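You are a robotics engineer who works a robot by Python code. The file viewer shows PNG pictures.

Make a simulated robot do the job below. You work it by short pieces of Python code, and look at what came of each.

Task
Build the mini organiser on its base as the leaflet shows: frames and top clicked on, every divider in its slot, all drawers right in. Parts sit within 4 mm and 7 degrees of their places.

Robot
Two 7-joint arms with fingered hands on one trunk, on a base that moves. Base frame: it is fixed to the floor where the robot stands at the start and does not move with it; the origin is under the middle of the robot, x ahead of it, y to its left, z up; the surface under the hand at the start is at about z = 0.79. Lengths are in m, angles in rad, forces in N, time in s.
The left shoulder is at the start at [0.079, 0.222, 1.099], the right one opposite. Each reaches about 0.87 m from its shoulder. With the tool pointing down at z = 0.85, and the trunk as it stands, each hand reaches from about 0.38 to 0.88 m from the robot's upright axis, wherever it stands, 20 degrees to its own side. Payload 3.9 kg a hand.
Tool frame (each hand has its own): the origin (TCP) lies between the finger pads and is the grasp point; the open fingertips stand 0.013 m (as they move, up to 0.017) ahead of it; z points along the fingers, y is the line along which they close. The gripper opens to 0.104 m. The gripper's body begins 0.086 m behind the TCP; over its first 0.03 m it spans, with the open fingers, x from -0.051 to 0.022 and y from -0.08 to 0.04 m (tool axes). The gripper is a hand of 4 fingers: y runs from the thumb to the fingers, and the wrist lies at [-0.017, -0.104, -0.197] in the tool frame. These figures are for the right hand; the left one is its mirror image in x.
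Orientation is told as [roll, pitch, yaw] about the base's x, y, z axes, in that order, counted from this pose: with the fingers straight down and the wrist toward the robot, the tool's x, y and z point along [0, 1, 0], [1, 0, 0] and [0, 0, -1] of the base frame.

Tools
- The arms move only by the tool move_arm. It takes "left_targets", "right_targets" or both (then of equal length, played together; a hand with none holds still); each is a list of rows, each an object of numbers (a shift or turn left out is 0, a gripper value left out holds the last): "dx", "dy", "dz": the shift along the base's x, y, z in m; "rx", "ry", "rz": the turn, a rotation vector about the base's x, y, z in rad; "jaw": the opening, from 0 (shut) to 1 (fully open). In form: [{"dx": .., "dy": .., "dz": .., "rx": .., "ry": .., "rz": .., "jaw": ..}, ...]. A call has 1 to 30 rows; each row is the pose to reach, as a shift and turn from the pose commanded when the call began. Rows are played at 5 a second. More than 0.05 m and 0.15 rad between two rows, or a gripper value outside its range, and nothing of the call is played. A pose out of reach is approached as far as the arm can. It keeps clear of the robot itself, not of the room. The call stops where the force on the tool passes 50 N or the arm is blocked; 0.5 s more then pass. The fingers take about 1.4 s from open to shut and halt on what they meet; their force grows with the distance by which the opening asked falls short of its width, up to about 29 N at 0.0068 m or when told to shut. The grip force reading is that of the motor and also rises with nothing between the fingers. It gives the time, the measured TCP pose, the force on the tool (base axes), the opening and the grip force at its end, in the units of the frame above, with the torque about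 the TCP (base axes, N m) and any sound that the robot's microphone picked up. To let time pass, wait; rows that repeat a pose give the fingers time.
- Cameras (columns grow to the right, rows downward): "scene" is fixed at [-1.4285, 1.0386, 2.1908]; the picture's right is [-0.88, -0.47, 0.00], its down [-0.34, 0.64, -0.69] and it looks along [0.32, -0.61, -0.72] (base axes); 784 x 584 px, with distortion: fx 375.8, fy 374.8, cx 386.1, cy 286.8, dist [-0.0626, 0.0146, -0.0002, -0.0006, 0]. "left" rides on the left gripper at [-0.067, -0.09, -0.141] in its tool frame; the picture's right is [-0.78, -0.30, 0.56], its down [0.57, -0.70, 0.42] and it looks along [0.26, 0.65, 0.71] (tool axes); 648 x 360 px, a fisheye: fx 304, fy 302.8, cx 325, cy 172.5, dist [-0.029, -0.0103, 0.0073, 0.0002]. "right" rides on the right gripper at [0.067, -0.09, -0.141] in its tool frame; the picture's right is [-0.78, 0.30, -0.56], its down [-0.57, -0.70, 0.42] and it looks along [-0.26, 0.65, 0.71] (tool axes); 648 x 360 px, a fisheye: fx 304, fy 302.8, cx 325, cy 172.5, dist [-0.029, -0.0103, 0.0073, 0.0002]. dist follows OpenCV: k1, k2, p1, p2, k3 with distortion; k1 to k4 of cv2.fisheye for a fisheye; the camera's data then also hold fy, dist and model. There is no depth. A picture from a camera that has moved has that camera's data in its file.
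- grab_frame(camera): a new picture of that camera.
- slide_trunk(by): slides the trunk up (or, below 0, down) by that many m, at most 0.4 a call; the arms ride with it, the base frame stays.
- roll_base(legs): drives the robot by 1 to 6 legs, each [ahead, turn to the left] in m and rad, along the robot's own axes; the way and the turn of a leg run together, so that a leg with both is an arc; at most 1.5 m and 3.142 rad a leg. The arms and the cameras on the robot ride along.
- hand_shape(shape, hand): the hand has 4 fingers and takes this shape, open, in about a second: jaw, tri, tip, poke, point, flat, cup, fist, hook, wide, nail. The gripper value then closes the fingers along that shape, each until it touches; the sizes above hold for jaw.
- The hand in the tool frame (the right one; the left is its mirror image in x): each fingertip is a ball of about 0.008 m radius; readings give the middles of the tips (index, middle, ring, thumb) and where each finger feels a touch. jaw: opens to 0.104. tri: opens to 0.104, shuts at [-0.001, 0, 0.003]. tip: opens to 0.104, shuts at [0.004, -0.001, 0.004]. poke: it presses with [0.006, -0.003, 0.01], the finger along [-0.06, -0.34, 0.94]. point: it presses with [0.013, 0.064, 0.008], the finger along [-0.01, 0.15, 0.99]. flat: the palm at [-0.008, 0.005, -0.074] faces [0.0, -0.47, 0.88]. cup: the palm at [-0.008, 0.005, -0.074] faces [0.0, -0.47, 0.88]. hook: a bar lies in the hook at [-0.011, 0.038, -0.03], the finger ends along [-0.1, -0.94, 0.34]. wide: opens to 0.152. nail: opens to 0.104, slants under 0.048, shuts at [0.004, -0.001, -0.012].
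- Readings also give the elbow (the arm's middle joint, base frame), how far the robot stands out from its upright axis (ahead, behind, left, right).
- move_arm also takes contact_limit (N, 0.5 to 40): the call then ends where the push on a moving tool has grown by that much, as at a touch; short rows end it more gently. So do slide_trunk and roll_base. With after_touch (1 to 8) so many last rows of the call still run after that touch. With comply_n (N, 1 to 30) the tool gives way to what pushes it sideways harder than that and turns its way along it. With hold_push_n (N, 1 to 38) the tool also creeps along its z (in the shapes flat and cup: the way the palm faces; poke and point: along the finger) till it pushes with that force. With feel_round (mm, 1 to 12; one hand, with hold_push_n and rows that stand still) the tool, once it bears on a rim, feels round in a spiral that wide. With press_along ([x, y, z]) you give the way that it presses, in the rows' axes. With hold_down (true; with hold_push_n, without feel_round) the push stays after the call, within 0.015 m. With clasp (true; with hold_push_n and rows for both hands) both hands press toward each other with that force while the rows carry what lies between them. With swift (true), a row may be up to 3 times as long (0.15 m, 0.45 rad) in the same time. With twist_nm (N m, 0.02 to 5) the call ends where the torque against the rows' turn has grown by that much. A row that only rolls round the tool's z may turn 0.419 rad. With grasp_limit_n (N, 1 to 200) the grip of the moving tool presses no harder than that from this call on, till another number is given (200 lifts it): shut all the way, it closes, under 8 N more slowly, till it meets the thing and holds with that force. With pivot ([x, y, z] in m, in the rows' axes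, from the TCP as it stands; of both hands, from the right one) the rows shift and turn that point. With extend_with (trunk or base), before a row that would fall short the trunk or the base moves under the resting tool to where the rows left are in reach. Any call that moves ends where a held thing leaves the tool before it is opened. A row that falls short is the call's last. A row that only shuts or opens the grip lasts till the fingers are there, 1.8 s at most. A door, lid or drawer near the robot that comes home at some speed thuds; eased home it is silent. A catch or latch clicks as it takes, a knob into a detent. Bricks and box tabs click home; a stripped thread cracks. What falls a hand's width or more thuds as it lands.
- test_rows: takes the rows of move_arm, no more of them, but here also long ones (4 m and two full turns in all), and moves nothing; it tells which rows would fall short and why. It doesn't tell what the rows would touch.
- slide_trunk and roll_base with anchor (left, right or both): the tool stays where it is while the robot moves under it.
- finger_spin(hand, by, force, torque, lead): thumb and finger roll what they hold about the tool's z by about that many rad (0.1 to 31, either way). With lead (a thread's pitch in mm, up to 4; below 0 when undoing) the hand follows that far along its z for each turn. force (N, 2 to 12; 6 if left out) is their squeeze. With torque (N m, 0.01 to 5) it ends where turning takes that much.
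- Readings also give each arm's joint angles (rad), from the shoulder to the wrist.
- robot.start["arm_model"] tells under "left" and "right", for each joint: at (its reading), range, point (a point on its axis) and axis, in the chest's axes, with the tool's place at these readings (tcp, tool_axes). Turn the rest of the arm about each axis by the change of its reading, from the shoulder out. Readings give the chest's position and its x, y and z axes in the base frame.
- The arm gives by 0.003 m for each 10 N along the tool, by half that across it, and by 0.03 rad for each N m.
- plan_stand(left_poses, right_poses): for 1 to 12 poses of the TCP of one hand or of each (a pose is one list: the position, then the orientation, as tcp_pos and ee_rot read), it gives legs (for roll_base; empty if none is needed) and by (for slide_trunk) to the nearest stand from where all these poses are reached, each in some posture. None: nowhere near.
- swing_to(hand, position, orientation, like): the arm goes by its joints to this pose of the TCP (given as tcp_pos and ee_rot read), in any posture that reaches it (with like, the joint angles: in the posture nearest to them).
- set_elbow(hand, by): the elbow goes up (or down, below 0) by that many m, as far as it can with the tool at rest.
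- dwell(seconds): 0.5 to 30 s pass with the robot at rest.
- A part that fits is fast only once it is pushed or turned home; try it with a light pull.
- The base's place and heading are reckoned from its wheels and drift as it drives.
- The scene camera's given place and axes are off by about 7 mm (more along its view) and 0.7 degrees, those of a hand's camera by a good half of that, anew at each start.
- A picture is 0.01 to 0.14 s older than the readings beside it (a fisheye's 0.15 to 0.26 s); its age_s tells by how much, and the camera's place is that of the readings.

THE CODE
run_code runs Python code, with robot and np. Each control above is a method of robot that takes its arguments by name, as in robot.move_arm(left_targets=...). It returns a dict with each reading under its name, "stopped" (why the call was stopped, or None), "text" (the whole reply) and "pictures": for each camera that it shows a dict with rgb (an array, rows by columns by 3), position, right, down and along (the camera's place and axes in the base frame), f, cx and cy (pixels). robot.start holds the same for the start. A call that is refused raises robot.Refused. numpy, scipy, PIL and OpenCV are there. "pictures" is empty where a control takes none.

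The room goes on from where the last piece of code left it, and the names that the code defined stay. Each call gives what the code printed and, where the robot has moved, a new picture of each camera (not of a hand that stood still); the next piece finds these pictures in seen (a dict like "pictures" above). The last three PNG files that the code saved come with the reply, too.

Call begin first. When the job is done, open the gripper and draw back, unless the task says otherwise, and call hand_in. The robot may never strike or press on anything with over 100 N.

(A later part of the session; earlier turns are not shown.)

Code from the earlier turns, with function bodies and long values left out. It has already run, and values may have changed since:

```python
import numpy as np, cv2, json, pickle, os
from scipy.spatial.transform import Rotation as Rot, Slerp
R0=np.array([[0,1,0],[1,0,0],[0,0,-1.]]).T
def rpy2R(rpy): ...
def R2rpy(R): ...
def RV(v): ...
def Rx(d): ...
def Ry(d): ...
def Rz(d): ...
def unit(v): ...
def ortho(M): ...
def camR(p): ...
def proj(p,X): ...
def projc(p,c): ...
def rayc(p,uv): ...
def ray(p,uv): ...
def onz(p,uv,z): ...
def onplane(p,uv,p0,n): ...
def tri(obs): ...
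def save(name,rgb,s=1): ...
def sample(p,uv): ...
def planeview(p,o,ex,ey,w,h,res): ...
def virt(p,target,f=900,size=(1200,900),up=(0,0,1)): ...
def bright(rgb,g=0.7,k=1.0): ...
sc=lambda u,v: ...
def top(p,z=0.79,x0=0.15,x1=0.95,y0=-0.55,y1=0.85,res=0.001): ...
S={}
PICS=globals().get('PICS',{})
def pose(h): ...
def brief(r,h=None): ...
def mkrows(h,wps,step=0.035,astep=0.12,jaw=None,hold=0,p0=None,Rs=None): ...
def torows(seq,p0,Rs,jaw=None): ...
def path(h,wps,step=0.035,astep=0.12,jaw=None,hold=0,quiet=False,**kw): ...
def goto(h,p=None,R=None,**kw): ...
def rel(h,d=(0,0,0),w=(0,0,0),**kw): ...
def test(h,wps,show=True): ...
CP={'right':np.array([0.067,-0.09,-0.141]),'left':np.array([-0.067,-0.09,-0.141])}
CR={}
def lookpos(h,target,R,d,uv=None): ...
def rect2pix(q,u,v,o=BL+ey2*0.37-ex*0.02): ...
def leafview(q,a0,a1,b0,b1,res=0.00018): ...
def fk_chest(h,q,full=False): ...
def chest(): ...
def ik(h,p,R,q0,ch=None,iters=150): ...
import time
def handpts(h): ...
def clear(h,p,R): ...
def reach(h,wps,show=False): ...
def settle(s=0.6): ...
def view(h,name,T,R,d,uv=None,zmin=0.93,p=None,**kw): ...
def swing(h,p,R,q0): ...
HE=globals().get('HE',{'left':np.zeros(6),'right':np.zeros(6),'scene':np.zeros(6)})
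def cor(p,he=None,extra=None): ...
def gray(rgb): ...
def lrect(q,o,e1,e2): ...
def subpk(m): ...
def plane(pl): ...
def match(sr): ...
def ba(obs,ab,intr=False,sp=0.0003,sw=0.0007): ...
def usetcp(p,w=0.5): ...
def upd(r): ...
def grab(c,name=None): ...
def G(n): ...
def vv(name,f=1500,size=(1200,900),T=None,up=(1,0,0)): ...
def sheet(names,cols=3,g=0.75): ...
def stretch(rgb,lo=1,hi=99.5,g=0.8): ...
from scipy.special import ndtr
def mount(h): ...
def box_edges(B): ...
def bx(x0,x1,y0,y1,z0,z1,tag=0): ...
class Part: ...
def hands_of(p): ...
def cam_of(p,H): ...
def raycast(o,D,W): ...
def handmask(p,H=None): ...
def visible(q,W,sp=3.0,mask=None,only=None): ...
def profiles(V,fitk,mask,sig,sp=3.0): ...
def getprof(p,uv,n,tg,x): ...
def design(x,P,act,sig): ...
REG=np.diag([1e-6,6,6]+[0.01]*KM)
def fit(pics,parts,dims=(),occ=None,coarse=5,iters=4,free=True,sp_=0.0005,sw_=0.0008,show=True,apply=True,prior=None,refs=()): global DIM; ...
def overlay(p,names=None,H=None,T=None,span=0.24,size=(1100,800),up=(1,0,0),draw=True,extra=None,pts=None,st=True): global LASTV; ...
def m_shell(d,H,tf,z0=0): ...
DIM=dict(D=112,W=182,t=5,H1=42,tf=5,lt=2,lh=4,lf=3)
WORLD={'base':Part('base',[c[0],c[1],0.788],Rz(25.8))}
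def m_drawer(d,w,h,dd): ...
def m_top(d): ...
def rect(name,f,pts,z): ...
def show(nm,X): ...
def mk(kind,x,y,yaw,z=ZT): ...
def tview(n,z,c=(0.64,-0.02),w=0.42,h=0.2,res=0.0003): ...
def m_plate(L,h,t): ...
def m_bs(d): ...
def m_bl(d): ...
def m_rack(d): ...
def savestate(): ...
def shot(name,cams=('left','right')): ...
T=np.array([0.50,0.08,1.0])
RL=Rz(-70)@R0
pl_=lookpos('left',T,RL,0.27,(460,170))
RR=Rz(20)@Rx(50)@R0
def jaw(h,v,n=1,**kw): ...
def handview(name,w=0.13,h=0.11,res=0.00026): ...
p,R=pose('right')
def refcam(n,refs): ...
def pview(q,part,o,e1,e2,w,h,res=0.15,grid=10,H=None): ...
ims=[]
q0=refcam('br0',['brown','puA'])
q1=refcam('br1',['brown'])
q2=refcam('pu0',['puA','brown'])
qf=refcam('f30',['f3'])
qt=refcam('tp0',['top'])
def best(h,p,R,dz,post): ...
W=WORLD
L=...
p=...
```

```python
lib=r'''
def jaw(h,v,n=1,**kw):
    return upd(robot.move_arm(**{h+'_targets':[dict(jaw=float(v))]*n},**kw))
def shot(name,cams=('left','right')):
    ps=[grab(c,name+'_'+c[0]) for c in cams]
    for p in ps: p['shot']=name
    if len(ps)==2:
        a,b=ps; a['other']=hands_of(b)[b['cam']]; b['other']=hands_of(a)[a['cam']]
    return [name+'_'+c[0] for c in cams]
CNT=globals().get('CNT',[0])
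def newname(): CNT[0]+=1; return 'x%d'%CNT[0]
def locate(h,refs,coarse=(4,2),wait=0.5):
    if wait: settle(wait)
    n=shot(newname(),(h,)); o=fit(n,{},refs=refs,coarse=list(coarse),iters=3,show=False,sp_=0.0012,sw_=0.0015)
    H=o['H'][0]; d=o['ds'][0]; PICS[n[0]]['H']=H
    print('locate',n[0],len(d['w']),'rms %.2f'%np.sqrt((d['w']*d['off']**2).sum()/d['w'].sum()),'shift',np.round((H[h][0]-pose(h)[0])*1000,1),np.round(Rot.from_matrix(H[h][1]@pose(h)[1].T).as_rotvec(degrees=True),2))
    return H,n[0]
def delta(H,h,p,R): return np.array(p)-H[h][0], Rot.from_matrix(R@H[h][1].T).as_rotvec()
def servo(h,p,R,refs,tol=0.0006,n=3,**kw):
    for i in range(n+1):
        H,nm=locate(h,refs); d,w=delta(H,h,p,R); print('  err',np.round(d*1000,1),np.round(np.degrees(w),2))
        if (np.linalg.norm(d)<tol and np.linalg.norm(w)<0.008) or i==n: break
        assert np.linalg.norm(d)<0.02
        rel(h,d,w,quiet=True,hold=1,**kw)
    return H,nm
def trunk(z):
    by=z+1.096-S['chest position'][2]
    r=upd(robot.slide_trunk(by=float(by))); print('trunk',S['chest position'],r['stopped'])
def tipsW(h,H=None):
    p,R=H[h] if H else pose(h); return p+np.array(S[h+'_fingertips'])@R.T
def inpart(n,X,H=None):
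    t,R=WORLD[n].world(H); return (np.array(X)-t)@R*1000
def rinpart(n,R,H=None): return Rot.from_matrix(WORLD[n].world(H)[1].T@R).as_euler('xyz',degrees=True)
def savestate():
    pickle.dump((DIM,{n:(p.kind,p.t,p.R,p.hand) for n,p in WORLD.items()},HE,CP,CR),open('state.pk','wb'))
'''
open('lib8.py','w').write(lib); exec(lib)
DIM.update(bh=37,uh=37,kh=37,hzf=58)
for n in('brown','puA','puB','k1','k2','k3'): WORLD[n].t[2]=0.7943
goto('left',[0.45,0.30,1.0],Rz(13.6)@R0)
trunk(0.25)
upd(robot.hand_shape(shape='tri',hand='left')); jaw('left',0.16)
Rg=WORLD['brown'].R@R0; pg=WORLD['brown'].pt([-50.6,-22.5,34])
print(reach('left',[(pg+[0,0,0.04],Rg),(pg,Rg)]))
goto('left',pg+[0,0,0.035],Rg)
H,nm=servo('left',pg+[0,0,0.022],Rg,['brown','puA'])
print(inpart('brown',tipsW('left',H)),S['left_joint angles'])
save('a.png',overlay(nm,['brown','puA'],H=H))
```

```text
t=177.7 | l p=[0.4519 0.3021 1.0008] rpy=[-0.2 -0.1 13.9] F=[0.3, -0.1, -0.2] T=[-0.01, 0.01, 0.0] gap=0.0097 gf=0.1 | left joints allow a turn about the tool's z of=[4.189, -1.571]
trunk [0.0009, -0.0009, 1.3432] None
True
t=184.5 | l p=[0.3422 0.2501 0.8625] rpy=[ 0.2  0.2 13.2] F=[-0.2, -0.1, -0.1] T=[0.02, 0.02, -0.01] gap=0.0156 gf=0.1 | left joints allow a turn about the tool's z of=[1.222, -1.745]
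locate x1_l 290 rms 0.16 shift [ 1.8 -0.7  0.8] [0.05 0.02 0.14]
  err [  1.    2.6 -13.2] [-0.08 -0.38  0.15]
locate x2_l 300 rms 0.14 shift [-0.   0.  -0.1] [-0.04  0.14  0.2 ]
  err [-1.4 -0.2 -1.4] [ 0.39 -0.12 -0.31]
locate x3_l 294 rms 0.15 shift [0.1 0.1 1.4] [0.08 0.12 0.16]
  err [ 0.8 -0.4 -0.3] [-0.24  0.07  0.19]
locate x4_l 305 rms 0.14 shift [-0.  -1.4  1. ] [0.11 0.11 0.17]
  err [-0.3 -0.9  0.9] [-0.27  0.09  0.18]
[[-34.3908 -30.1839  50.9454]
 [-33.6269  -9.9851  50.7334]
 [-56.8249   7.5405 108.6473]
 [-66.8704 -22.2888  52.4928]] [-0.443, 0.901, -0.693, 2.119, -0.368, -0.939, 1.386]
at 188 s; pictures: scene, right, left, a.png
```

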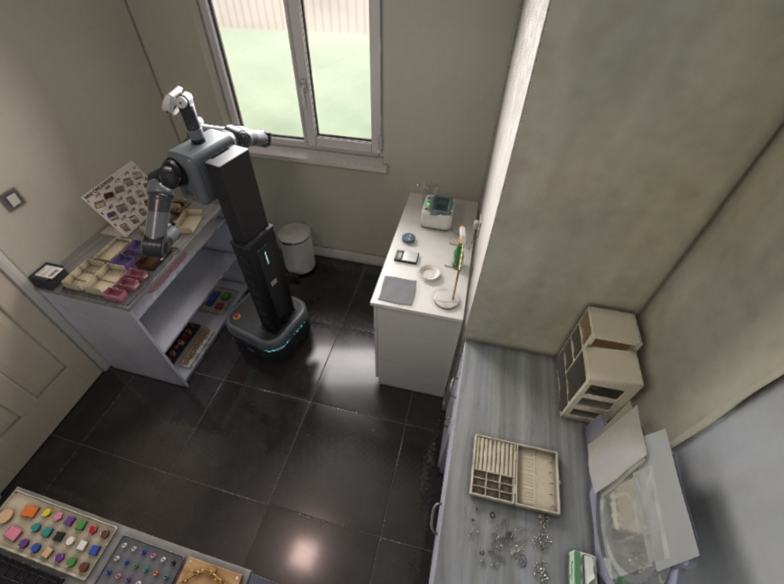

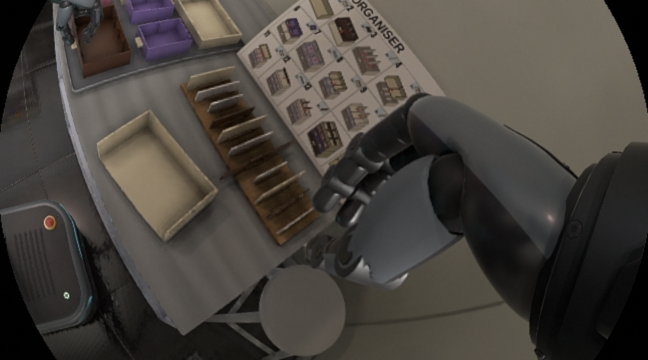

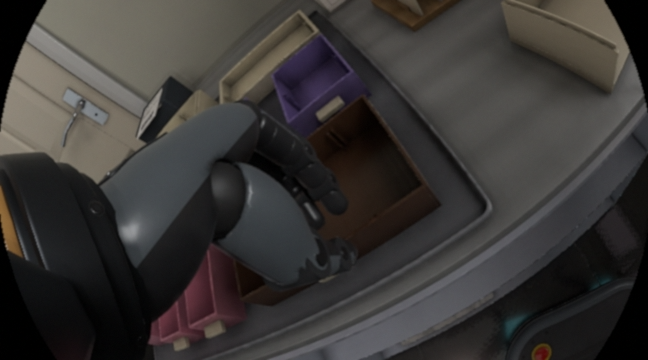

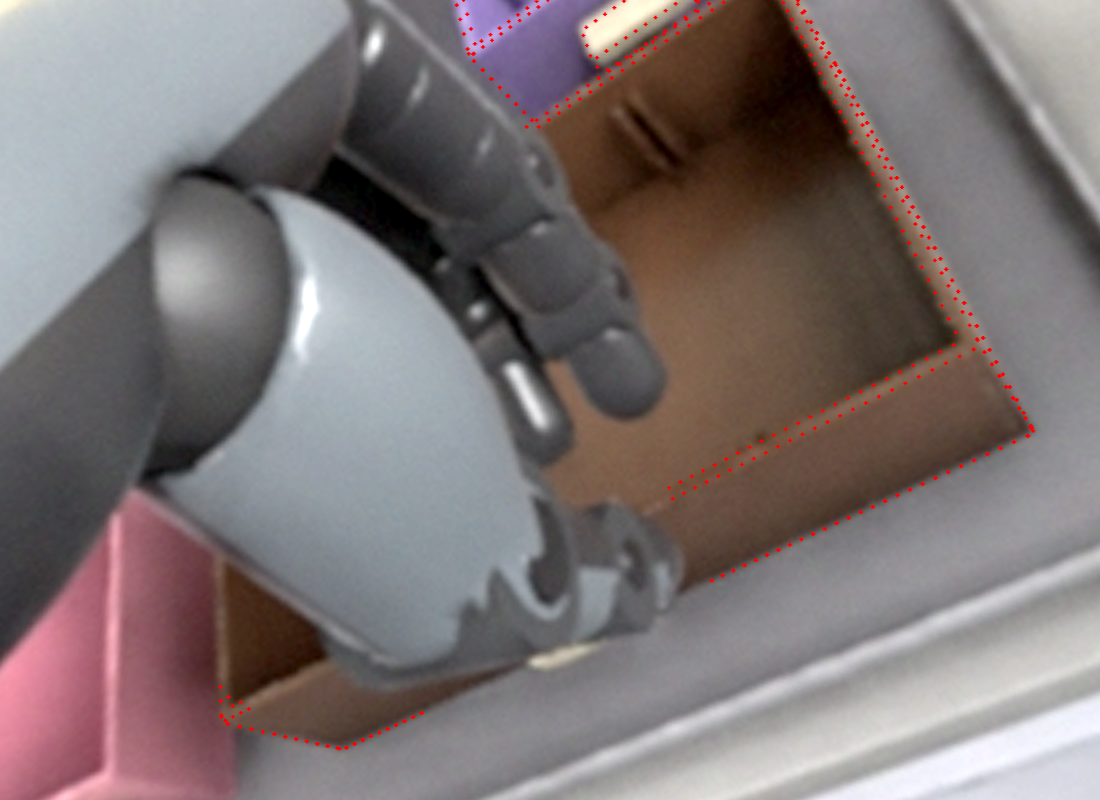

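```python
d,w=delta(H,'left',pg+WORLD['brown'].R@[0,-0.0005,0.0005],Rg)
r=rel('left',d,step=0.01,contact_limit=3,hold=1)
H,nm=locate('left',['brown','puA']); print(inpart('brown',tipsW('left',H)))
r=jaw('left',0.0,2,grasp_limit_n=20); brief(r,'left')
H,nm=locate('left',['puA']); print(inpart('brown',tipsW('left',H))); print(S['left_fingertips'])
o=fit([nm],{'brown':'xyzabc'},refs=['puA'],coarse=3)
save('a.png',overlay(nm,['brown','puA'],H=o['H'][0]))
```

```text
t=189.5 | l p=[0.3441 0.2521 0.8289] rpy=[ 0.1 -0.2 13.3] F=[-0.4, 0.1, -0.4] T=[0.02, -0.02, 0.0] gap=0.0156 gf=0.1 | left joints allow a turn about the tool's z of=[6.109, -2.094]
locate x5_l 299 rms 0.18 shift [ 0.9 -0.4  0.7] [-0.01  0.06  0.16]
[[-35.008  -31.0318  30.9899]
 [-34.2403 -10.8331  30.774 ]
 [-57.4521   6.7087  88.6774]
 [-67.4866 -23.1305  32.5263]]
t=191.3 | l p=[0.3443 0.2522 0.8288] rpy=[ 0.1 -0.2 13.3] F=[-0.8, -0.3, 0.1] T=[-0.02, -0.01, -0.02] gap=0.0000 gf=19.9 | left_mean force=[0.09, 0.23, -0.08] | left_touch=[[-0.0065, -0.0004, 0.003], [0.011, 0.0002, 0.0029], None, [0.0003, -0.002, 0.0023]] | right_mean force=[0.2, 0.1, -0.06] | left joints allow a turn about the tool's z of=[6.109, -2.094]
locate x6_l 122 rms 0.13 shift [1.1 0.1 0.4] [0.02 0.07 0.03]
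[[-45.806  -29.8522  30.9174]
 [-44.0027 -10.166   32.4758]
 [-55.7512   7.6291  97.078 ]
 [-57.9725 -22.1907  33.1908]]
[[-0.0075, 0.0042, 0.0042], [0.0122, 0.0059, 0.0027], [0.0301, -0.0057, -0.0619], [0.0001, -0.008, 0.0019]]
brown brown t=[388.5 286.  794.7] rpy=[ 0.08  0.34 13.44] d [-0.3  0.3  0.4 -0.1  6.  -3.5] se [0.3 0.2 0.3 2.4 1.9 1.5]
pics [(306, 0.14)] hand shift [0.5]
at 192 s; pictures: scene, left, a.png
```

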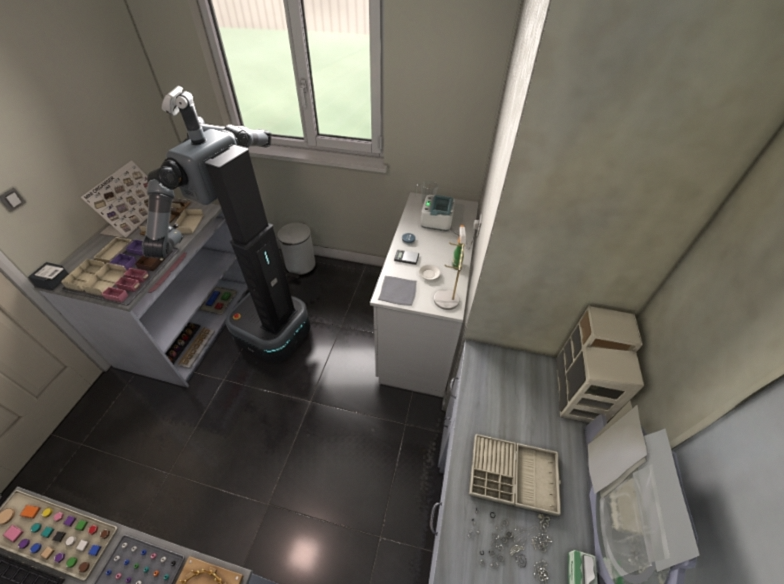

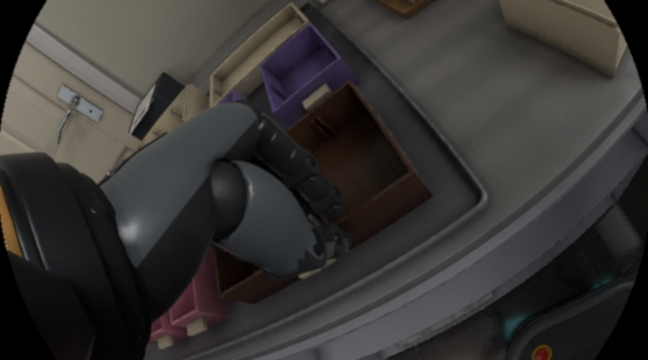

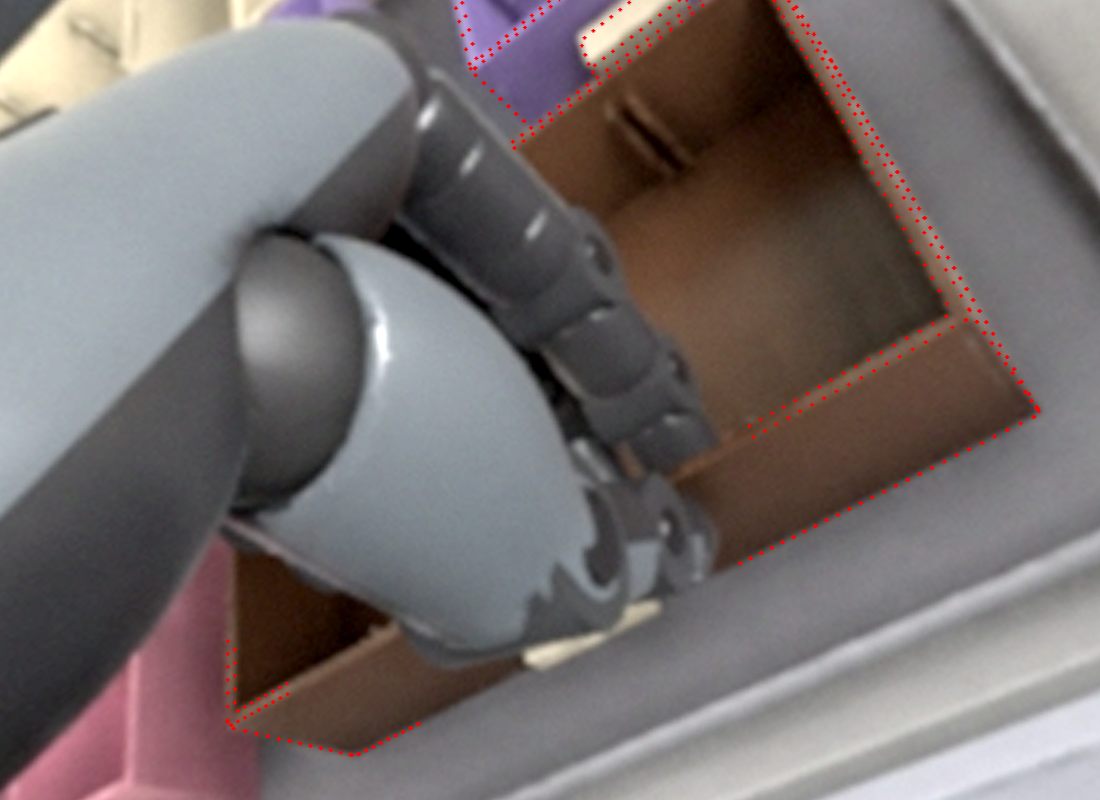

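```python
lib=r'''
def attach(n,h,H=None):
    p,R=H[h] if H else pose(h); t,Q=WORLD[n].world(H); WORLD[n]=Part(WORLD[n].kind,R.T@(t-p),R.T@Q,h)
def detach(n,H=None):
    t,Q=WORLD[n].world(H); WORLD[n]=Part(WORLD[n].kind,t,Q)
def inhand(n):
    P=WORLD[n]; return 't=%s R=%s'%(np.round(P.t*1000,1),np.round(Rot.from_matrix(P.R).as_euler('xyz',degrees=True),1))
def measure(parts,refs,cams,coarse=(4,2),wait=0.5,occ=None,prior=None,iters=4,nm=None):
    if nm is None:
        if wait: settle(wait)
        nm=shot(newname(),cams)
    o=fit(nm,parts,refs=refs,coarse=list(coarse),iters=iters,show=False,sp_=0.001,sw_=0.0013,occ=occ,prior=prior)
    H={}
    for i,n in enumerate(nm): H={**o['H'][i],**{k:v for k,v in H.items()}}
    for i,n in enumerate(nm): H[PICS[n]['cam']]=o['H'][i][PICS[n]['cam']]
    for n in nm: PICS[n]['H']=H
    g=lambda a,n:np.array([a[o['var'].index(('p',n,c))] if ('p',n,c) in o['var'] else 0 for c in range(6)])
    print('measure',nm,[None if not d else (len(d['w']),round(float(np.sqrt((d['w']*d['off']**2).sum()/d['w'].sum())),2)) for d in o['ds']],'shift',[np.round((H[h][0]-pose(h)[0])*1000,1) for h in cams])
    for n in parts:
        t,R=WORLD[n].world(H); print('  ',n,np.round(t*1000,1),np.round(Rot.from_matrix(R).as_euler('xyz',degrees=True),2),'moved',np.round(g(o['x'],n)*1000,1),'se',np.round(g(o['se'],n)*1000,1))
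    return H,nm
'''
open('lib9.py','w').write(lib); exec(lib)
attach('brown','left',o['H'][0]); print(inhand('brown'))
F0=np.array(settle(1.5)['left_mean force'])
r=rel('left',[0,0,0.025],step=0.008,hold=1)
F1=np.array(settle(1.5)['left_mean force']); print(F0,F1,S['left_ft_torque'])
H,nm=measure({'brown':'xyzabc'},['puA'],('left',),coarse=(8,4,2))
settle(4)
H,nm=measure({'brown':'xyzabc'},['puA'],('left',)); print(S['left_fingertips'],S.get('left_touch'))
save('a.png',overlay(nm[0],['brown','puA'],H=H))
```

```text
t=[22.9 49.7 35.1] R=[179.9  -0.6  89.9]
t=194.6 | l p=[0.3451 0.2514 0.8548] rpy=[ 0.1 -0.1 13.3] F=[0.4, -0.3, -1.3] T=[-0.03, 0.04, -0.02] gap=0.0000 gf=19.8 | left_touch=[[-0.0072, 0.0018, 0.0029], [0.0114, 0.0004, 0.004], None, [0.0009, -0.0024, 0.0032]] | left joints allow a turn about the tool's z of=[6.109, -1.92]
[-0.38 -0.02 -0.03] [-0.29 -0.01 -1.09] [0.0, 0.04, 0.03]
measure ['x7_l'] [(271, 0.13)] shift [array([-0.4,  0.7, -0.2])]
   brown [386.3 285.4 822.6] [-0.26  1.7  14.07] moved [  0.1  -1.9  -3.   21.8  -5.5 -10.9] se [0.1 0.4 0.3 2.9 2.8 1.8]
measure ['x8_l'] [(269, 0.14)] shift [array([-0.4,  0.8, -0.2])]
   brown [385.4 286.6 822.1] [ 0.06  1.48 15.48] moved [  1.3  -0.6   0.5  -3.4   5.7 -24.5] se [0.3 0.5 0.3 4.5 5.2 3.4]
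[[-0.0065, 0.0062, 0.004], [0.0105, 0.0061, 0.0036], [0.0299, -0.0038, -0.0639], [-0.0002, -0.0076, 0.0029]] [[-0.0066, 0.0006, 0.0026], [0.0115, 0.0006, 0.0019], None, [0.0009, -0.0016, 0.0036]]
at 201 s; pictures: scene, left, a.png
```

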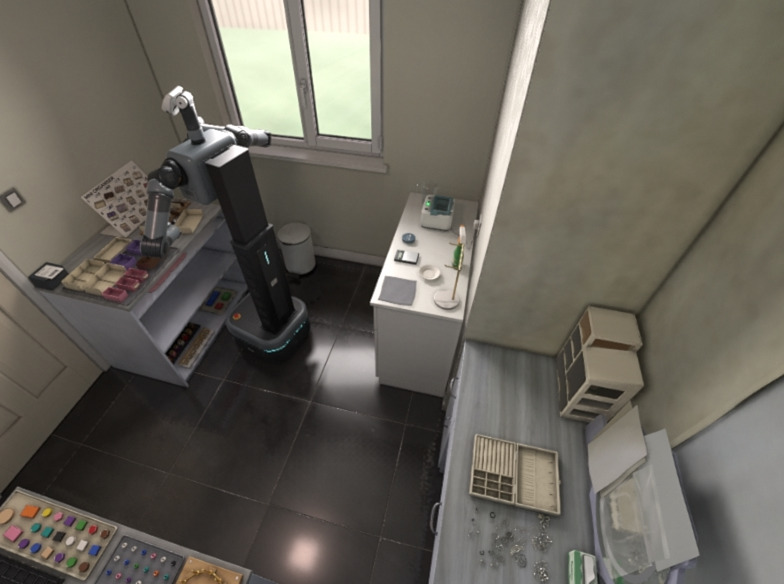

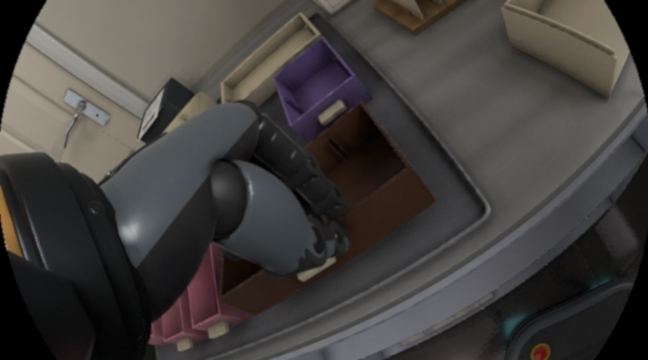

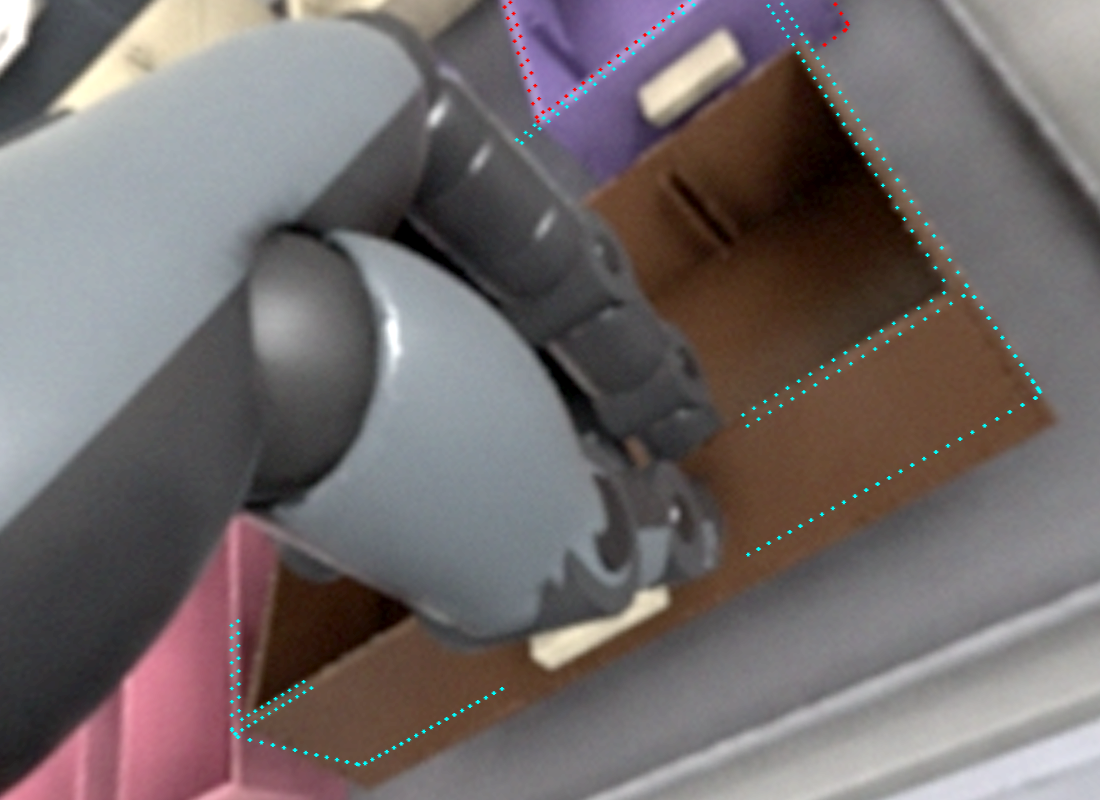

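```python
lib=r'''
def score(o,k=None):
    s=0
    for d in o['ds']:
        if not d: continue
        q=d['h1']/(d['h1']+d['rss']*3+200)*np.exp(-(d['off']/0.4)**2)
        s+=q[(d['pk']==k)].sum() if k is not None else q.sum()
    return s
def multistart(nm,n,starts,refs=(),coarse=(5,3),mode='xyzabc',occ=None):
    P0=WORLD[n].copy(); res=[]
    for rv,piv in starts:
        Q=RV(np.radians(rv)); piv=np.array(piv,float)
        WORLD[n]=Part(P0.kind,piv+Q@(P0.t-piv),Q@P0.R,P0.hand)
        try: o=fit(nm,{n:mode},refs=refs,coarse=list(coarse),iters=2,show=False,sp_=0.001,sw_=0.0013,occ=occ)
        except Exception as e: print('fail',e); continue
        res.append((score(o,0),WORLD[n].copy(),rv))
    res.sort(key=lambda r:-r[0]); WORLD[n]=res[0][1]; print('multistart',[(round(r[0]),r[2]) for r in res[:5]])
'''
open('lib10.py','w').write(lib); exec(lib)
WORLD['brown']=Part('brown',[0.0229,0.0497,0.0351],Rot.from_euler('xyz',[179.9,-0.6,89.9],degrees=True).as_matrix(),'left')
multistart(nm,'brown',[((a,b,0),(0,0,0.003)) for a in(4,8,12,16,20) for b in(0,-4)],refs=['puA'])
H,nm=measure({'brown':'xyzabc'},['puA'],('left',),nm=nm); print(inhand('brown'))
print(WORLD['brown'].pt([[52,83,0],[52,-83,0],[-52,83,0],[-52,-83,0]],H))
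save('a.png',overlay(nm[0],['brown','puA'],H=H))
```

```text
multistart [(38, (12, 0, 0)), (37, (8, 0, 0)), (36, (20, -4, 0)), (36, (12, -4, 0)), (36, (16, -4, 0))]
measure ['x8_l'] [(342, 0.14)] shift [array([-0.3,  0.8,  0.1])]
   brown [378.8 285.6 808.2] [ 0.63 14.28 15.99] moved [ 0.2  0.2  0.1 -1.1  5.1 -3.1] se [0.2 0.2 0.3 2.7 3.4 2.1]
t=[24.8 40.4 46.6] R=[-179.5  -14.4   87.4]
[[0.4046 0.3793 0.7963]
 [0.4499 0.2196 0.7945]
 [0.3077 0.3516 0.822 ]
 [0.353  0.1919 0.8202]]
at 201 s; pictures: a.png
```

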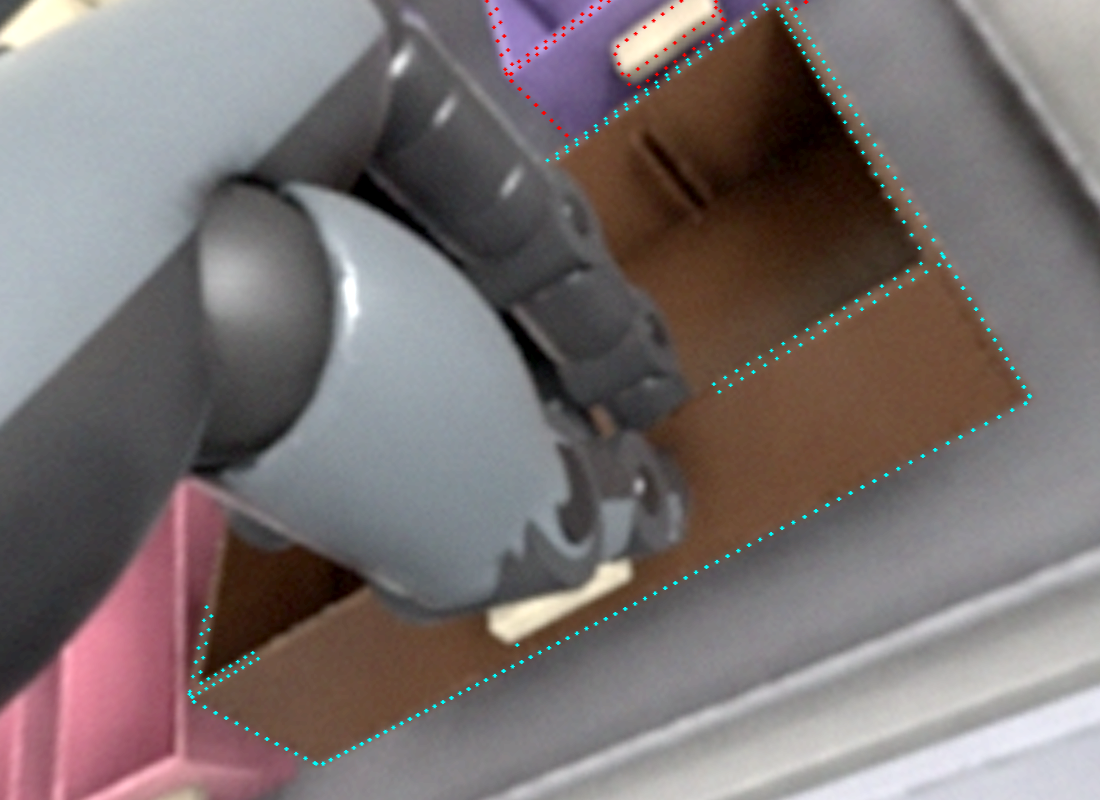

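```python
r=rel('left',[0,0,-0.0255],step=0.006,contact_limit=4,hold=1)
r=jaw('left',0.16,2); brief(r,'left')
r=rel('left',[0,0,0.04],step=0.01,hold=1)
WORLD['brown']=mk('brown',388.8,285.8,13.64,0.7943)
settle(0.5); nm=shot(newname(),('left',))
multistart(nm,'brown',[((0,0,a),WORLD['brown'].pt([-50,-22,0])) for a in(-2,0,2,4)],refs=['puA'],mode='xyc')
H,nm=measure({'brown':'xyc'},['puA'],('left',),nm=nm)
save('a.png',overlay(nm[0],['brown','puA'],H=H,size=(800,600)))
```

```text
t=202.5 | l p=[0.3444 0.2513 0.8286] rpy=[ 0.1 -0.3 13.4] F=[-0.5, 0.1, -0.3] T=[0.0, -0.05, 0.01] gap=0.0000 gf=19.8 | left_touch=[[-0.0075, 0.0013, 0.0038], [0.0109, 0.0004, 0.0036], None, [0.0001, -0.0023, 0.003]] | left joints allow a turn about the tool's z of=[6.109, -2.094]
t=204.0 | l p=[0.3445 0.2514 0.8287] rpy=[ 0.1 -0.2 13.3] F=[0.3, 0.6, 0.0] T=[-0.04, 0.01, -0.01] gap=0.0165 gf=0.1 | left_mean force=[-0.27, -0.11, 0.16] | right_mean force=[-0.11, 0.11, -0.02] | left joints allow a turn about the tool's z of=[6.109, -2.094]
t=205.3 | l p=[0.344  0.2539 0.868 ] rpy=[ 0.2 -0.2 13.3] F=[0.3, 0.5, 0.1] T=[0.0, 0.02, 0.0] gap=0.0167 gf=0.0 | left joints allow a turn about the tool's z of=[1.222, -1.745]
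multistart [(55, (0, 0, 0)), (55, (0, 0, -2)), (45, (0, 0, 4)), (45, (0, 0, 2))]
measure ['x9_l'] [(302, 0.14)] shift [array([ 0.8, -0.9,  0.1])]
   brown [386.2 288.8 794.3] [ 0.   0.  15.4] moved [-0.6  2.3  0.   0.   0.  -0.5] se [0.2 0.2 0.  0.  0.  1.6]
at 206 s; pictures: scene, left, a.png
```

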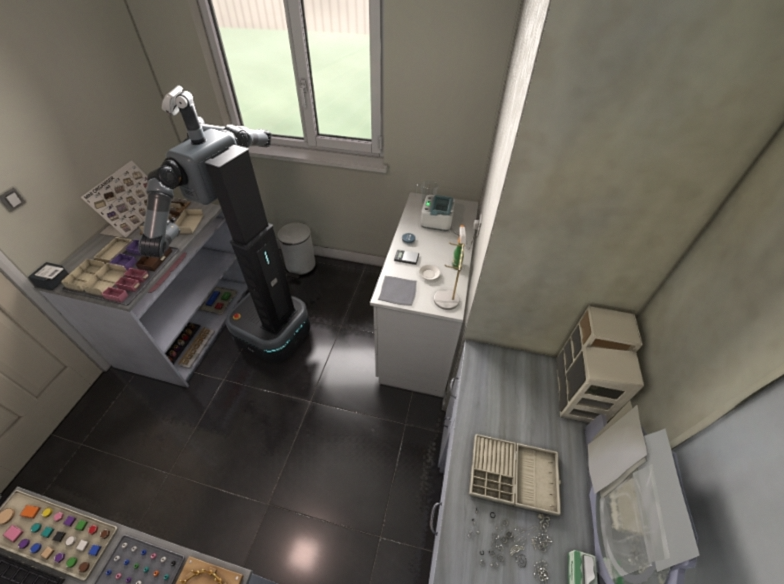

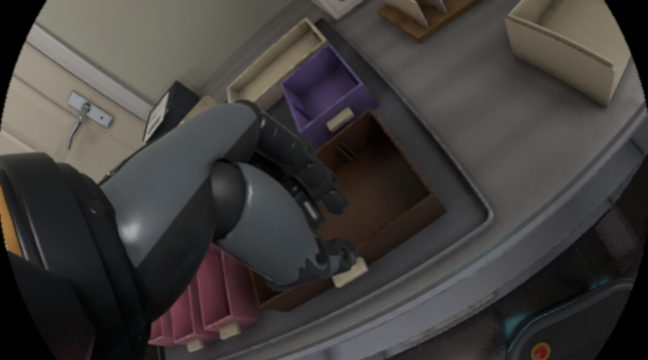

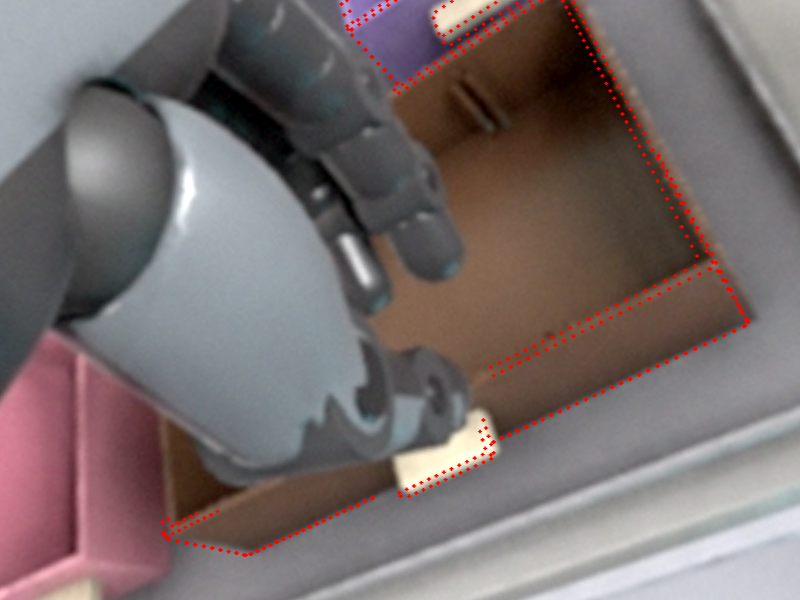

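```python
lib=r'''
def score(o,k=None):
    s=0; xs=np.arange(-12,12.01,0.5)
    for d in o['ds']:
        if not d: continue
        x=d['ctr'][:,None]+xs; Y=getprof(d['p'],d['uv'],d['n'],d['tg'],x); P,act,sig=d['P'],d['act'],d['sig']
        lo=np.where(act,P,1e3).min(1)[:,None]; hi=np.where(act,P,-1e3).max(1)[:,None]
        w=np.clip(1.5-(np.maximum(lo-x,x-hi)-2.2*sig-2)/1.0,0,1)
        A=np.concatenate([np.ones_like(x)[...,None],np.minimum(x-lo,0)[...,None],np.maximum(x-hi,0)[...,None],ndtr((x[...,None]-P[:,None])/sig)*act[:,None]],2)*w[...,None]
        At=A.transpose(0,2,1); y=Y*w[...,None]; b=At@y; yy=(y*y).sum((1,2)); r1=yy-(b*np.linalg.solve(At@A+REG*3,b)).sum((1,2))
        A0=np.stack([w,w*xs],2); b0=A0.transpose(0,2,1)@y; r0=yy-(b0*np.linalg.solve(A0.transpose(0,2,1)@A0,b0)).sum((1,2))
        q=np.log((np.maximum(r0,0)+100+0.01*r0)/(np.maximum(r1,0)+100+0.01*r0))
        s+=q[(d['pk']==k)].sum() if k is not None else q.sum()
    return float(s)
def rfit(nm,parts,refs=(),coarse=(4,2),occ=None,prior=None,iters=3,jig=0.0022,dims=()):
    kw=dict(refs=refs,show=False,sp_=0.001,sw_=0.0013,occ=occ,prior=prior,apply=False)
    def put(o):
        for n in parts: WORLD[n]=o['parts'][n].copy()
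    c=[fit(nm,parts,coarse=0,iters=iters+1,**kw)]
    if coarse: c.append(fit(nm,parts,coarse=list(coarse),iters=iters,**kw))
    sc=[score(o) for o in c]; o=c[int(np.argmax(sc))]; sb=max(sc); put(o); log=[round(s) for s in sc]
    if jig:
        for n in parts:
            for ax,sg in((0,1),(0,-1),(1,1),(1,-1)):
                put(o); WORLD[n].t=WORLD[n].t+WORLD[n].R[:,ax]*sg*jig
                o2=fit(nm,parts,coarse=0,iters=iters,**kw); s2=score(o2); log.append(round(s2))
                if s2>sb*1.01: o,sb=o2,s2
        put(o)
    o['log']=log
    return o
def measure(parts,refs,cams,coarse=(4,2),wait=0.5,occ=None,prior=None,iters=3,nm=None,jig=0.0022):
    if nm is None:
        if wait: settle(wait)
        nm=shot(newname(),cams)
    P0={n:WORLD[n].copy() for n in parts}
    o=rfit(nm,parts,refs,coarse,occ,prior,iters,jig)
    H={}
    for i,n in enumerate(nm): H={**o['H'][i],**H}
    for i,n in enumerate(nm): H[PICS[n]['cam']]=o['H'][i][PICS[n]['cam']]
    for n in nm: PICS[n]['H']=H
    g=lambda a,n:np.array([a[o['var'].index(('p',n,c))] if ('p',n,c) in o['var'] else 0 for c in range(6)])
    print('measure',nm,[None if not d else (len(d['w']),round(float(np.sqrt((d['w']*d['off']**2).sum()/d['w'].sum())),2)) for d in o['ds']],'shift',[np.round((H[h][0]-hands_of(PICS[nm[0]])[h][0])*1000,1).tolist() for h in cams],o['log'])
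    for n in parts:
        t,R=WORLD[n].world(H); print('  ',n,np.round(t*1000,1),np.round(Rot.from_matrix(R).as_euler('xyz',degrees=True),2),'moved',np.round((WORLD[n].t-P0[n].t)*1000,1),np.round(Rot.from_matrix(WORLD[n].R@P0[n].R.T).as_rotvec(degrees=True),1),'se',np.round(g(o['se'],n)*1000,1))
    global LASTO; LASTO=o
    return H,nm
def locate(h,refs,coarse=(4,2),wait=0.5):
    if wait: settle(wait)
    n=shot(newname(),(h,)); o=rfit(n,{},refs,coarse,jig=0)
    H=o['H'][0]; d=o['ds'][0]; PICS[n[0]]['H']=H
    print('locate',n[0],len(d['w']),'rms %.2f'%np.sqrt((d['w']*d['off']**2).sum()/d['w'].sum()),'shift',np.round((H[h][0]-pose(h)[0])*1000,1),np.round(Rot.from_matrix(H[h][1]@pose(h)[1].T).as_rotvec(degrees=True),2),o['log'])
    return H,n[0]
'''
open('lib11.py','w').write(lib); exec(lib)
t=time.time(); H,nm=measure({'brown':'xyc'},['puA'],('left',),nm=nm); print(time.time()-t)
goto('left',WORLD['brown'].pt([0,0,85]),WORLD['brown'].R@R0)
r=upd(robot.hand_shape(shape='wide',hand='left')); print(S['left_finger_gap'],S['left_fingertips'])
for v in(0.8,0.75,0.68):
    jaw('left',v); print(v,S['left_finger_gap'],S['left_fingertips'])
jaw('left',0.75)
H,nm=measure({'brown':'xyc'},['puA'],('left',))
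save('a.png',overlay(nm[0],['brown','puA'],H=H,size=(800,600)))
```

```text
measure ['x9_l'] [(305, 0.14)] shift [[0.7, 0.2, 0.6]] [535, 533, 355, 441, 523, 521]
   brown [386.2 288.8 794.3] [ 0.    0.   15.39] moved [-0.  0.  0.] [ 0.  0. -0.] se [0.2 0.2 0.  0.  0.  1.6]
2.8961117267608643
t=206.7 | l p=[0.3869 0.2869 0.8803] rpy=[-0.4  0.3 15.4] F=[0.1, -0.2, 0.1] T=[0.0, 0.0, 0.0] gap=0.0167 gf=0.3 | left joints allow a turn about the tool's z of=[1.047, -1.745]
0.1405 [[-0.0149, 0.0801, -0.0134], [0.0112, 0.0792, -0.0099], [0.0374, 0.0794, -0.0136], [-0.0007, -0.0759, -0.0061]]
0.8 0.1214 [[-0.0132, 0.0647, -0.0022], [0.0109, 0.0674, -0.0006], [0.0358, 0.0677, -0.0043], [-0.0005, -0.0654, -0.0018]]
0.75 0.1136 [[-0.0134, 0.0641, -0.0006], [0.0114, 0.0638, 0.002], [0.0349, 0.0655, -0.0024], [0.0002, -0.064, -0.0009]]
0.68 0.0968 [[-0.0118, 0.0547, 0.0037], [0.0112, 0.0576, 0.0041], [0.0355, 0.0602, 0.0007], [0.0002, -0.0536, 0.0032]]
measure ['x10_l'] [(385, 0.18)] shift [[-0.5, 0.4, 0.2]] [609, 487, 504, 443, 567, 628]
   brown [385.4 286.2 794.3] [ 0.   0.  15.7] moved [-0.7 -2.7  0. ] [0.  0.  0.3] se [0.2 0.2 0.  0.  0.  1.9]
at 213 s; pictures: scene, left, a.png
```

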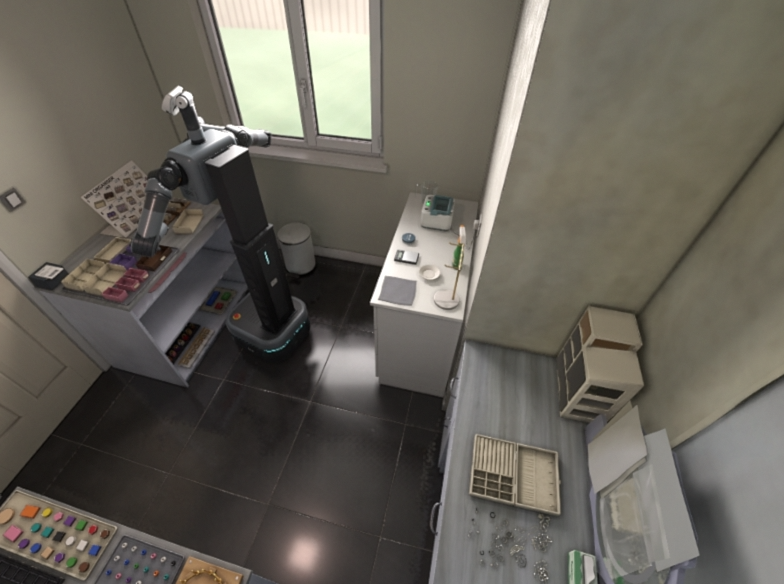

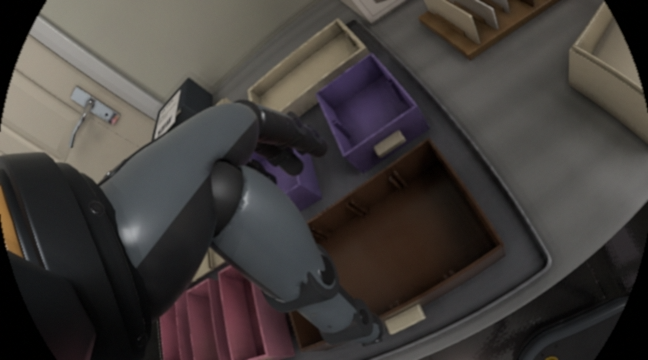

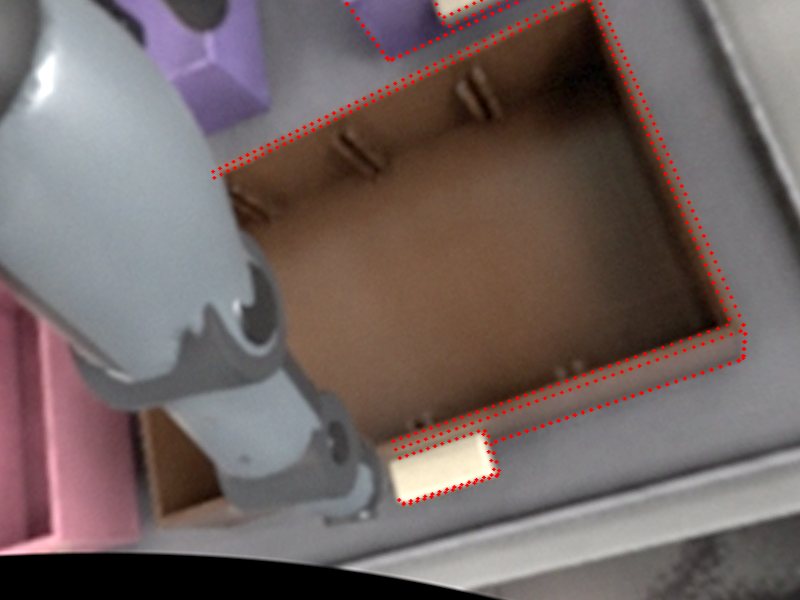

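```python
lib=r'''
from scipy.ndimage import gaussian_filter, binary_erosion, binary_dilation
def silh(p,H,n,Pn,occ,uv):
    q=cam_of(p,H); names=[m for m in (occ if occ is not None else WORLD) if m!=n and not(WORLD[m].hand and WORLD[m].hand not in H)]
    D=ray(q,uv); d0,_=raycast(q['position'],D,[Pn.world(H)+(Pn.boxes(),)]); ins=d0<1e8
    if ins.any() and names:
        d1,_=raycast(q['position'],D[ins],[WORLD[m].world(H)+(WORLD[m].boxes(),) for m in names]); ins[np.nonzero(ins)[0][d1<d0[ins]-1e-4]]=False
    return ins
def regionmodel(p,H,n,occ):
    q=cam_of(p,H); Pn=WORLD[n]; t,R=Pn.world(H); E=box_edges(Pn.boxes()); X=(E[:,:1]+(E[:,1:]-E[:,:1])*np.linspace(0,1,5)[None,:,None]).reshape(-1,3)@R.T+t
    u=proj(q,X); lo=np.clip(u.min(0)-14,0,[647,359]).astype(int); hi=np.clip(u.max(0)+14,0,[647,359]).astype(int)
    if (hi-lo).min()<8: return None
    U,V=np.meshgrid(np.arange(lo[0],hi[0]+1),np.arange(lo[1],hi[1]+1)); uv=np.stack([U,V],-1).reshape(-1,2).astype(float)
    ins=silh(p,H,n,Pn,occ,uv).reshape(U.shape); ok=~handmask(p,H)[V,U]
    a=np.log(cv2.GaussianBlur(np.asarray(p['rgb']).astype(np.float32),(0,0),0.6)[V,U]+8)
    f=np.stack([(a[...,0]-a[...,1])/0.025+30,(a[...,2]-a[...,1])/0.025+30,a.mean(2)/0.2-8],-1); f=np.clip(np.round(f),0,[63,63,23]).astype(int)
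    fg=binary_erosion(ins,iterations=2)&ok; near=binary_dilation(ins,iterations=12); bg=near&~binary_dilation(ins,iterations=3)&ok
    if fg.sum()<20 or bg.sum()<20: return None
    def hist(m):
        h=np.zeros((64,64,24)); np.add.at(h,tuple(f[m].T),1); return gaussian_filter(h/m.sum(),1.0)+2e-6
    L=np.clip(np.log(hist(fg)/hist(bg))[tuple(f.transpose(2,0,1))],-2,2)
    band=near&~binary_erosion(ins,iterations=10)&ok
    return uv[band.ravel()],L[band]
def rfit(nm,parts,refs=(),coarse=(4,2),occ=None,prior=None,iters=3,jig=0.0022,dims=()):
    kw=dict(refs=refs,show=False,sp_=0.001,sw_=0.0013,occ=occ,prior=prior,apply=False)
    def put(o):
        for n in parts: WORLD[n]=o['parts'][n].copy()
    c=[fit(nm,parts,coarse=0,iters=iters+1,**kw)]
    if coarse: c.append(fit(nm,parts,coarse=list(coarse),iters=iters,**kw))
    o=c[int(np.argmax([score(o) for o in c]))]; put(o)
    RM={(i,n):regionmodel(p,o['H'][i],n,occ) for i,p in enumerate(o['pics']) for n in list(parts)+list(refs)[:2]}
    def tot(o):
        put(o); s=score(o); g=0
        for (i,n),m in RM.items():
            if m is not None: g+=m[1][silh(o['pics'][i],o['H'][i],n,WORLD[n],occ,m[0])].sum()
        return s,0.15*g
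    sc=[tot(o) for o in c]; b=int(np.argmax([sum(s) for s in sc])); o=c[b]; sb=sum(sc[b]); g0=sc[b][1]; log=[(round(s[0]),round(s[1]-g0)) for s in sc]
    if jig:
        for n in parts:
            for ax,sg in((0,1),(0,-1),(1,1),(1,-1)):
                put(o); WORLD[n].t=WORLD[n].t+WORLD[n].R[:,ax]*sg*jig
                o2=fit(nm,parts,coarse=0,iters=iters,**kw); s2=tot(o2); log.append((round(s2[0]),round(s2[1]-g0)))
                if sum(s2)>sb+5: o,sb=o2,sum(s2)
    put(o); o['log']=' '.join('%d%+d'%l for l in log)
    return o
'''
open('lib12.py','w').write(lib); exec(lib)
WORLD['brown']=mk('brown',386.2,288.8,15.4,0.7943); t=time.time()
measure({'brown':'xyc'},['puA'],('left',),nm=['x9_l']); print(time.time()-t)
H,nm=measure({'brown':'xyc'},['puA'],('left',),nm=['x10_l'])
Rg=WORLD['brown'].R@R0; pg=WORLD['brown'].pt([0,-4,35.5])
d,w=delta(H,'left',pg+[0,0,0.018],Rg); rel('left',d,w,step=0.012,hold=1,quiet=True)
H,nm=locate('left',['brown','puA']); print(inpart('brown',tipsW('left',H)))
d,w=delta(H,'left',pg,Rg); r=rel('left',d,w,step=0.008,contact_limit=3,hold=1)
H,nm=locate('left',['brown','puA']); print(inpart('brown',tipsW('left',H)))
```

```text
measure ['x9_l'] [(311, 0.17)] shift [[0.6, 0.2, 0.7]] 541+0 533-22 399-162 533-22 536+2 521+20
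   brown [386.7 289.3 794.3] [ 0.    0.   14.77] moved [0.5 0.5 0. ] [ 0.   0.  -0.6] se [0.2 0.2 0.  0.  0.  2.2]
4.061408519744873
measure ['x10_l'] [(385, 0.18)] shift [[-0.5, 0.4, 0.2]] 609+0 487-76 504-80 443-176 567-49 628+74
   brown [385.4 286.2 794.3] [ 0.   0.  15.7] moved [-1.3 -3.1  0. ] [0.  0.  0.9] se [0.2 0.2 0.  0.  0.  1.9]
locate x11_l 331 rms 0.22 shift [ 0.8 -0.9  0.9] [ 0.04 -0.09  0.05] 491+0 509-33
[[ 63.5052 -17.5625  52.7897]
 [ 64.7972   6.4238  51.422 ]
 [ 65.3013  30.7357  53.3548]
 [-64.8343  -3.8344  54.9217]]
t=215.4 | l p=[0.386  0.2825 0.8298] rpy=[ 0.3 -0.3 16. ] F=[0.0, 0.0, 0.0] T=[0.0, 0.03, -0.05] gap=0.1133 gf=0.2 | left joints allow a turn about the tool's z of=[6.109, -2.094]
locate x12_l 354 rms 0.20 shift [-0.4  0.   0.7] [-0.05 -0.03 -0.02] 584+0 584+0
[[ 62.9307 -16.1993  36.7907]
 [ 64.0002   7.8128  35.7162]
 [ 64.2508  32.1039  37.9389]
 [-65.55    -3.7368  37.9838]]
at 216 s; pictures: scene, left
```

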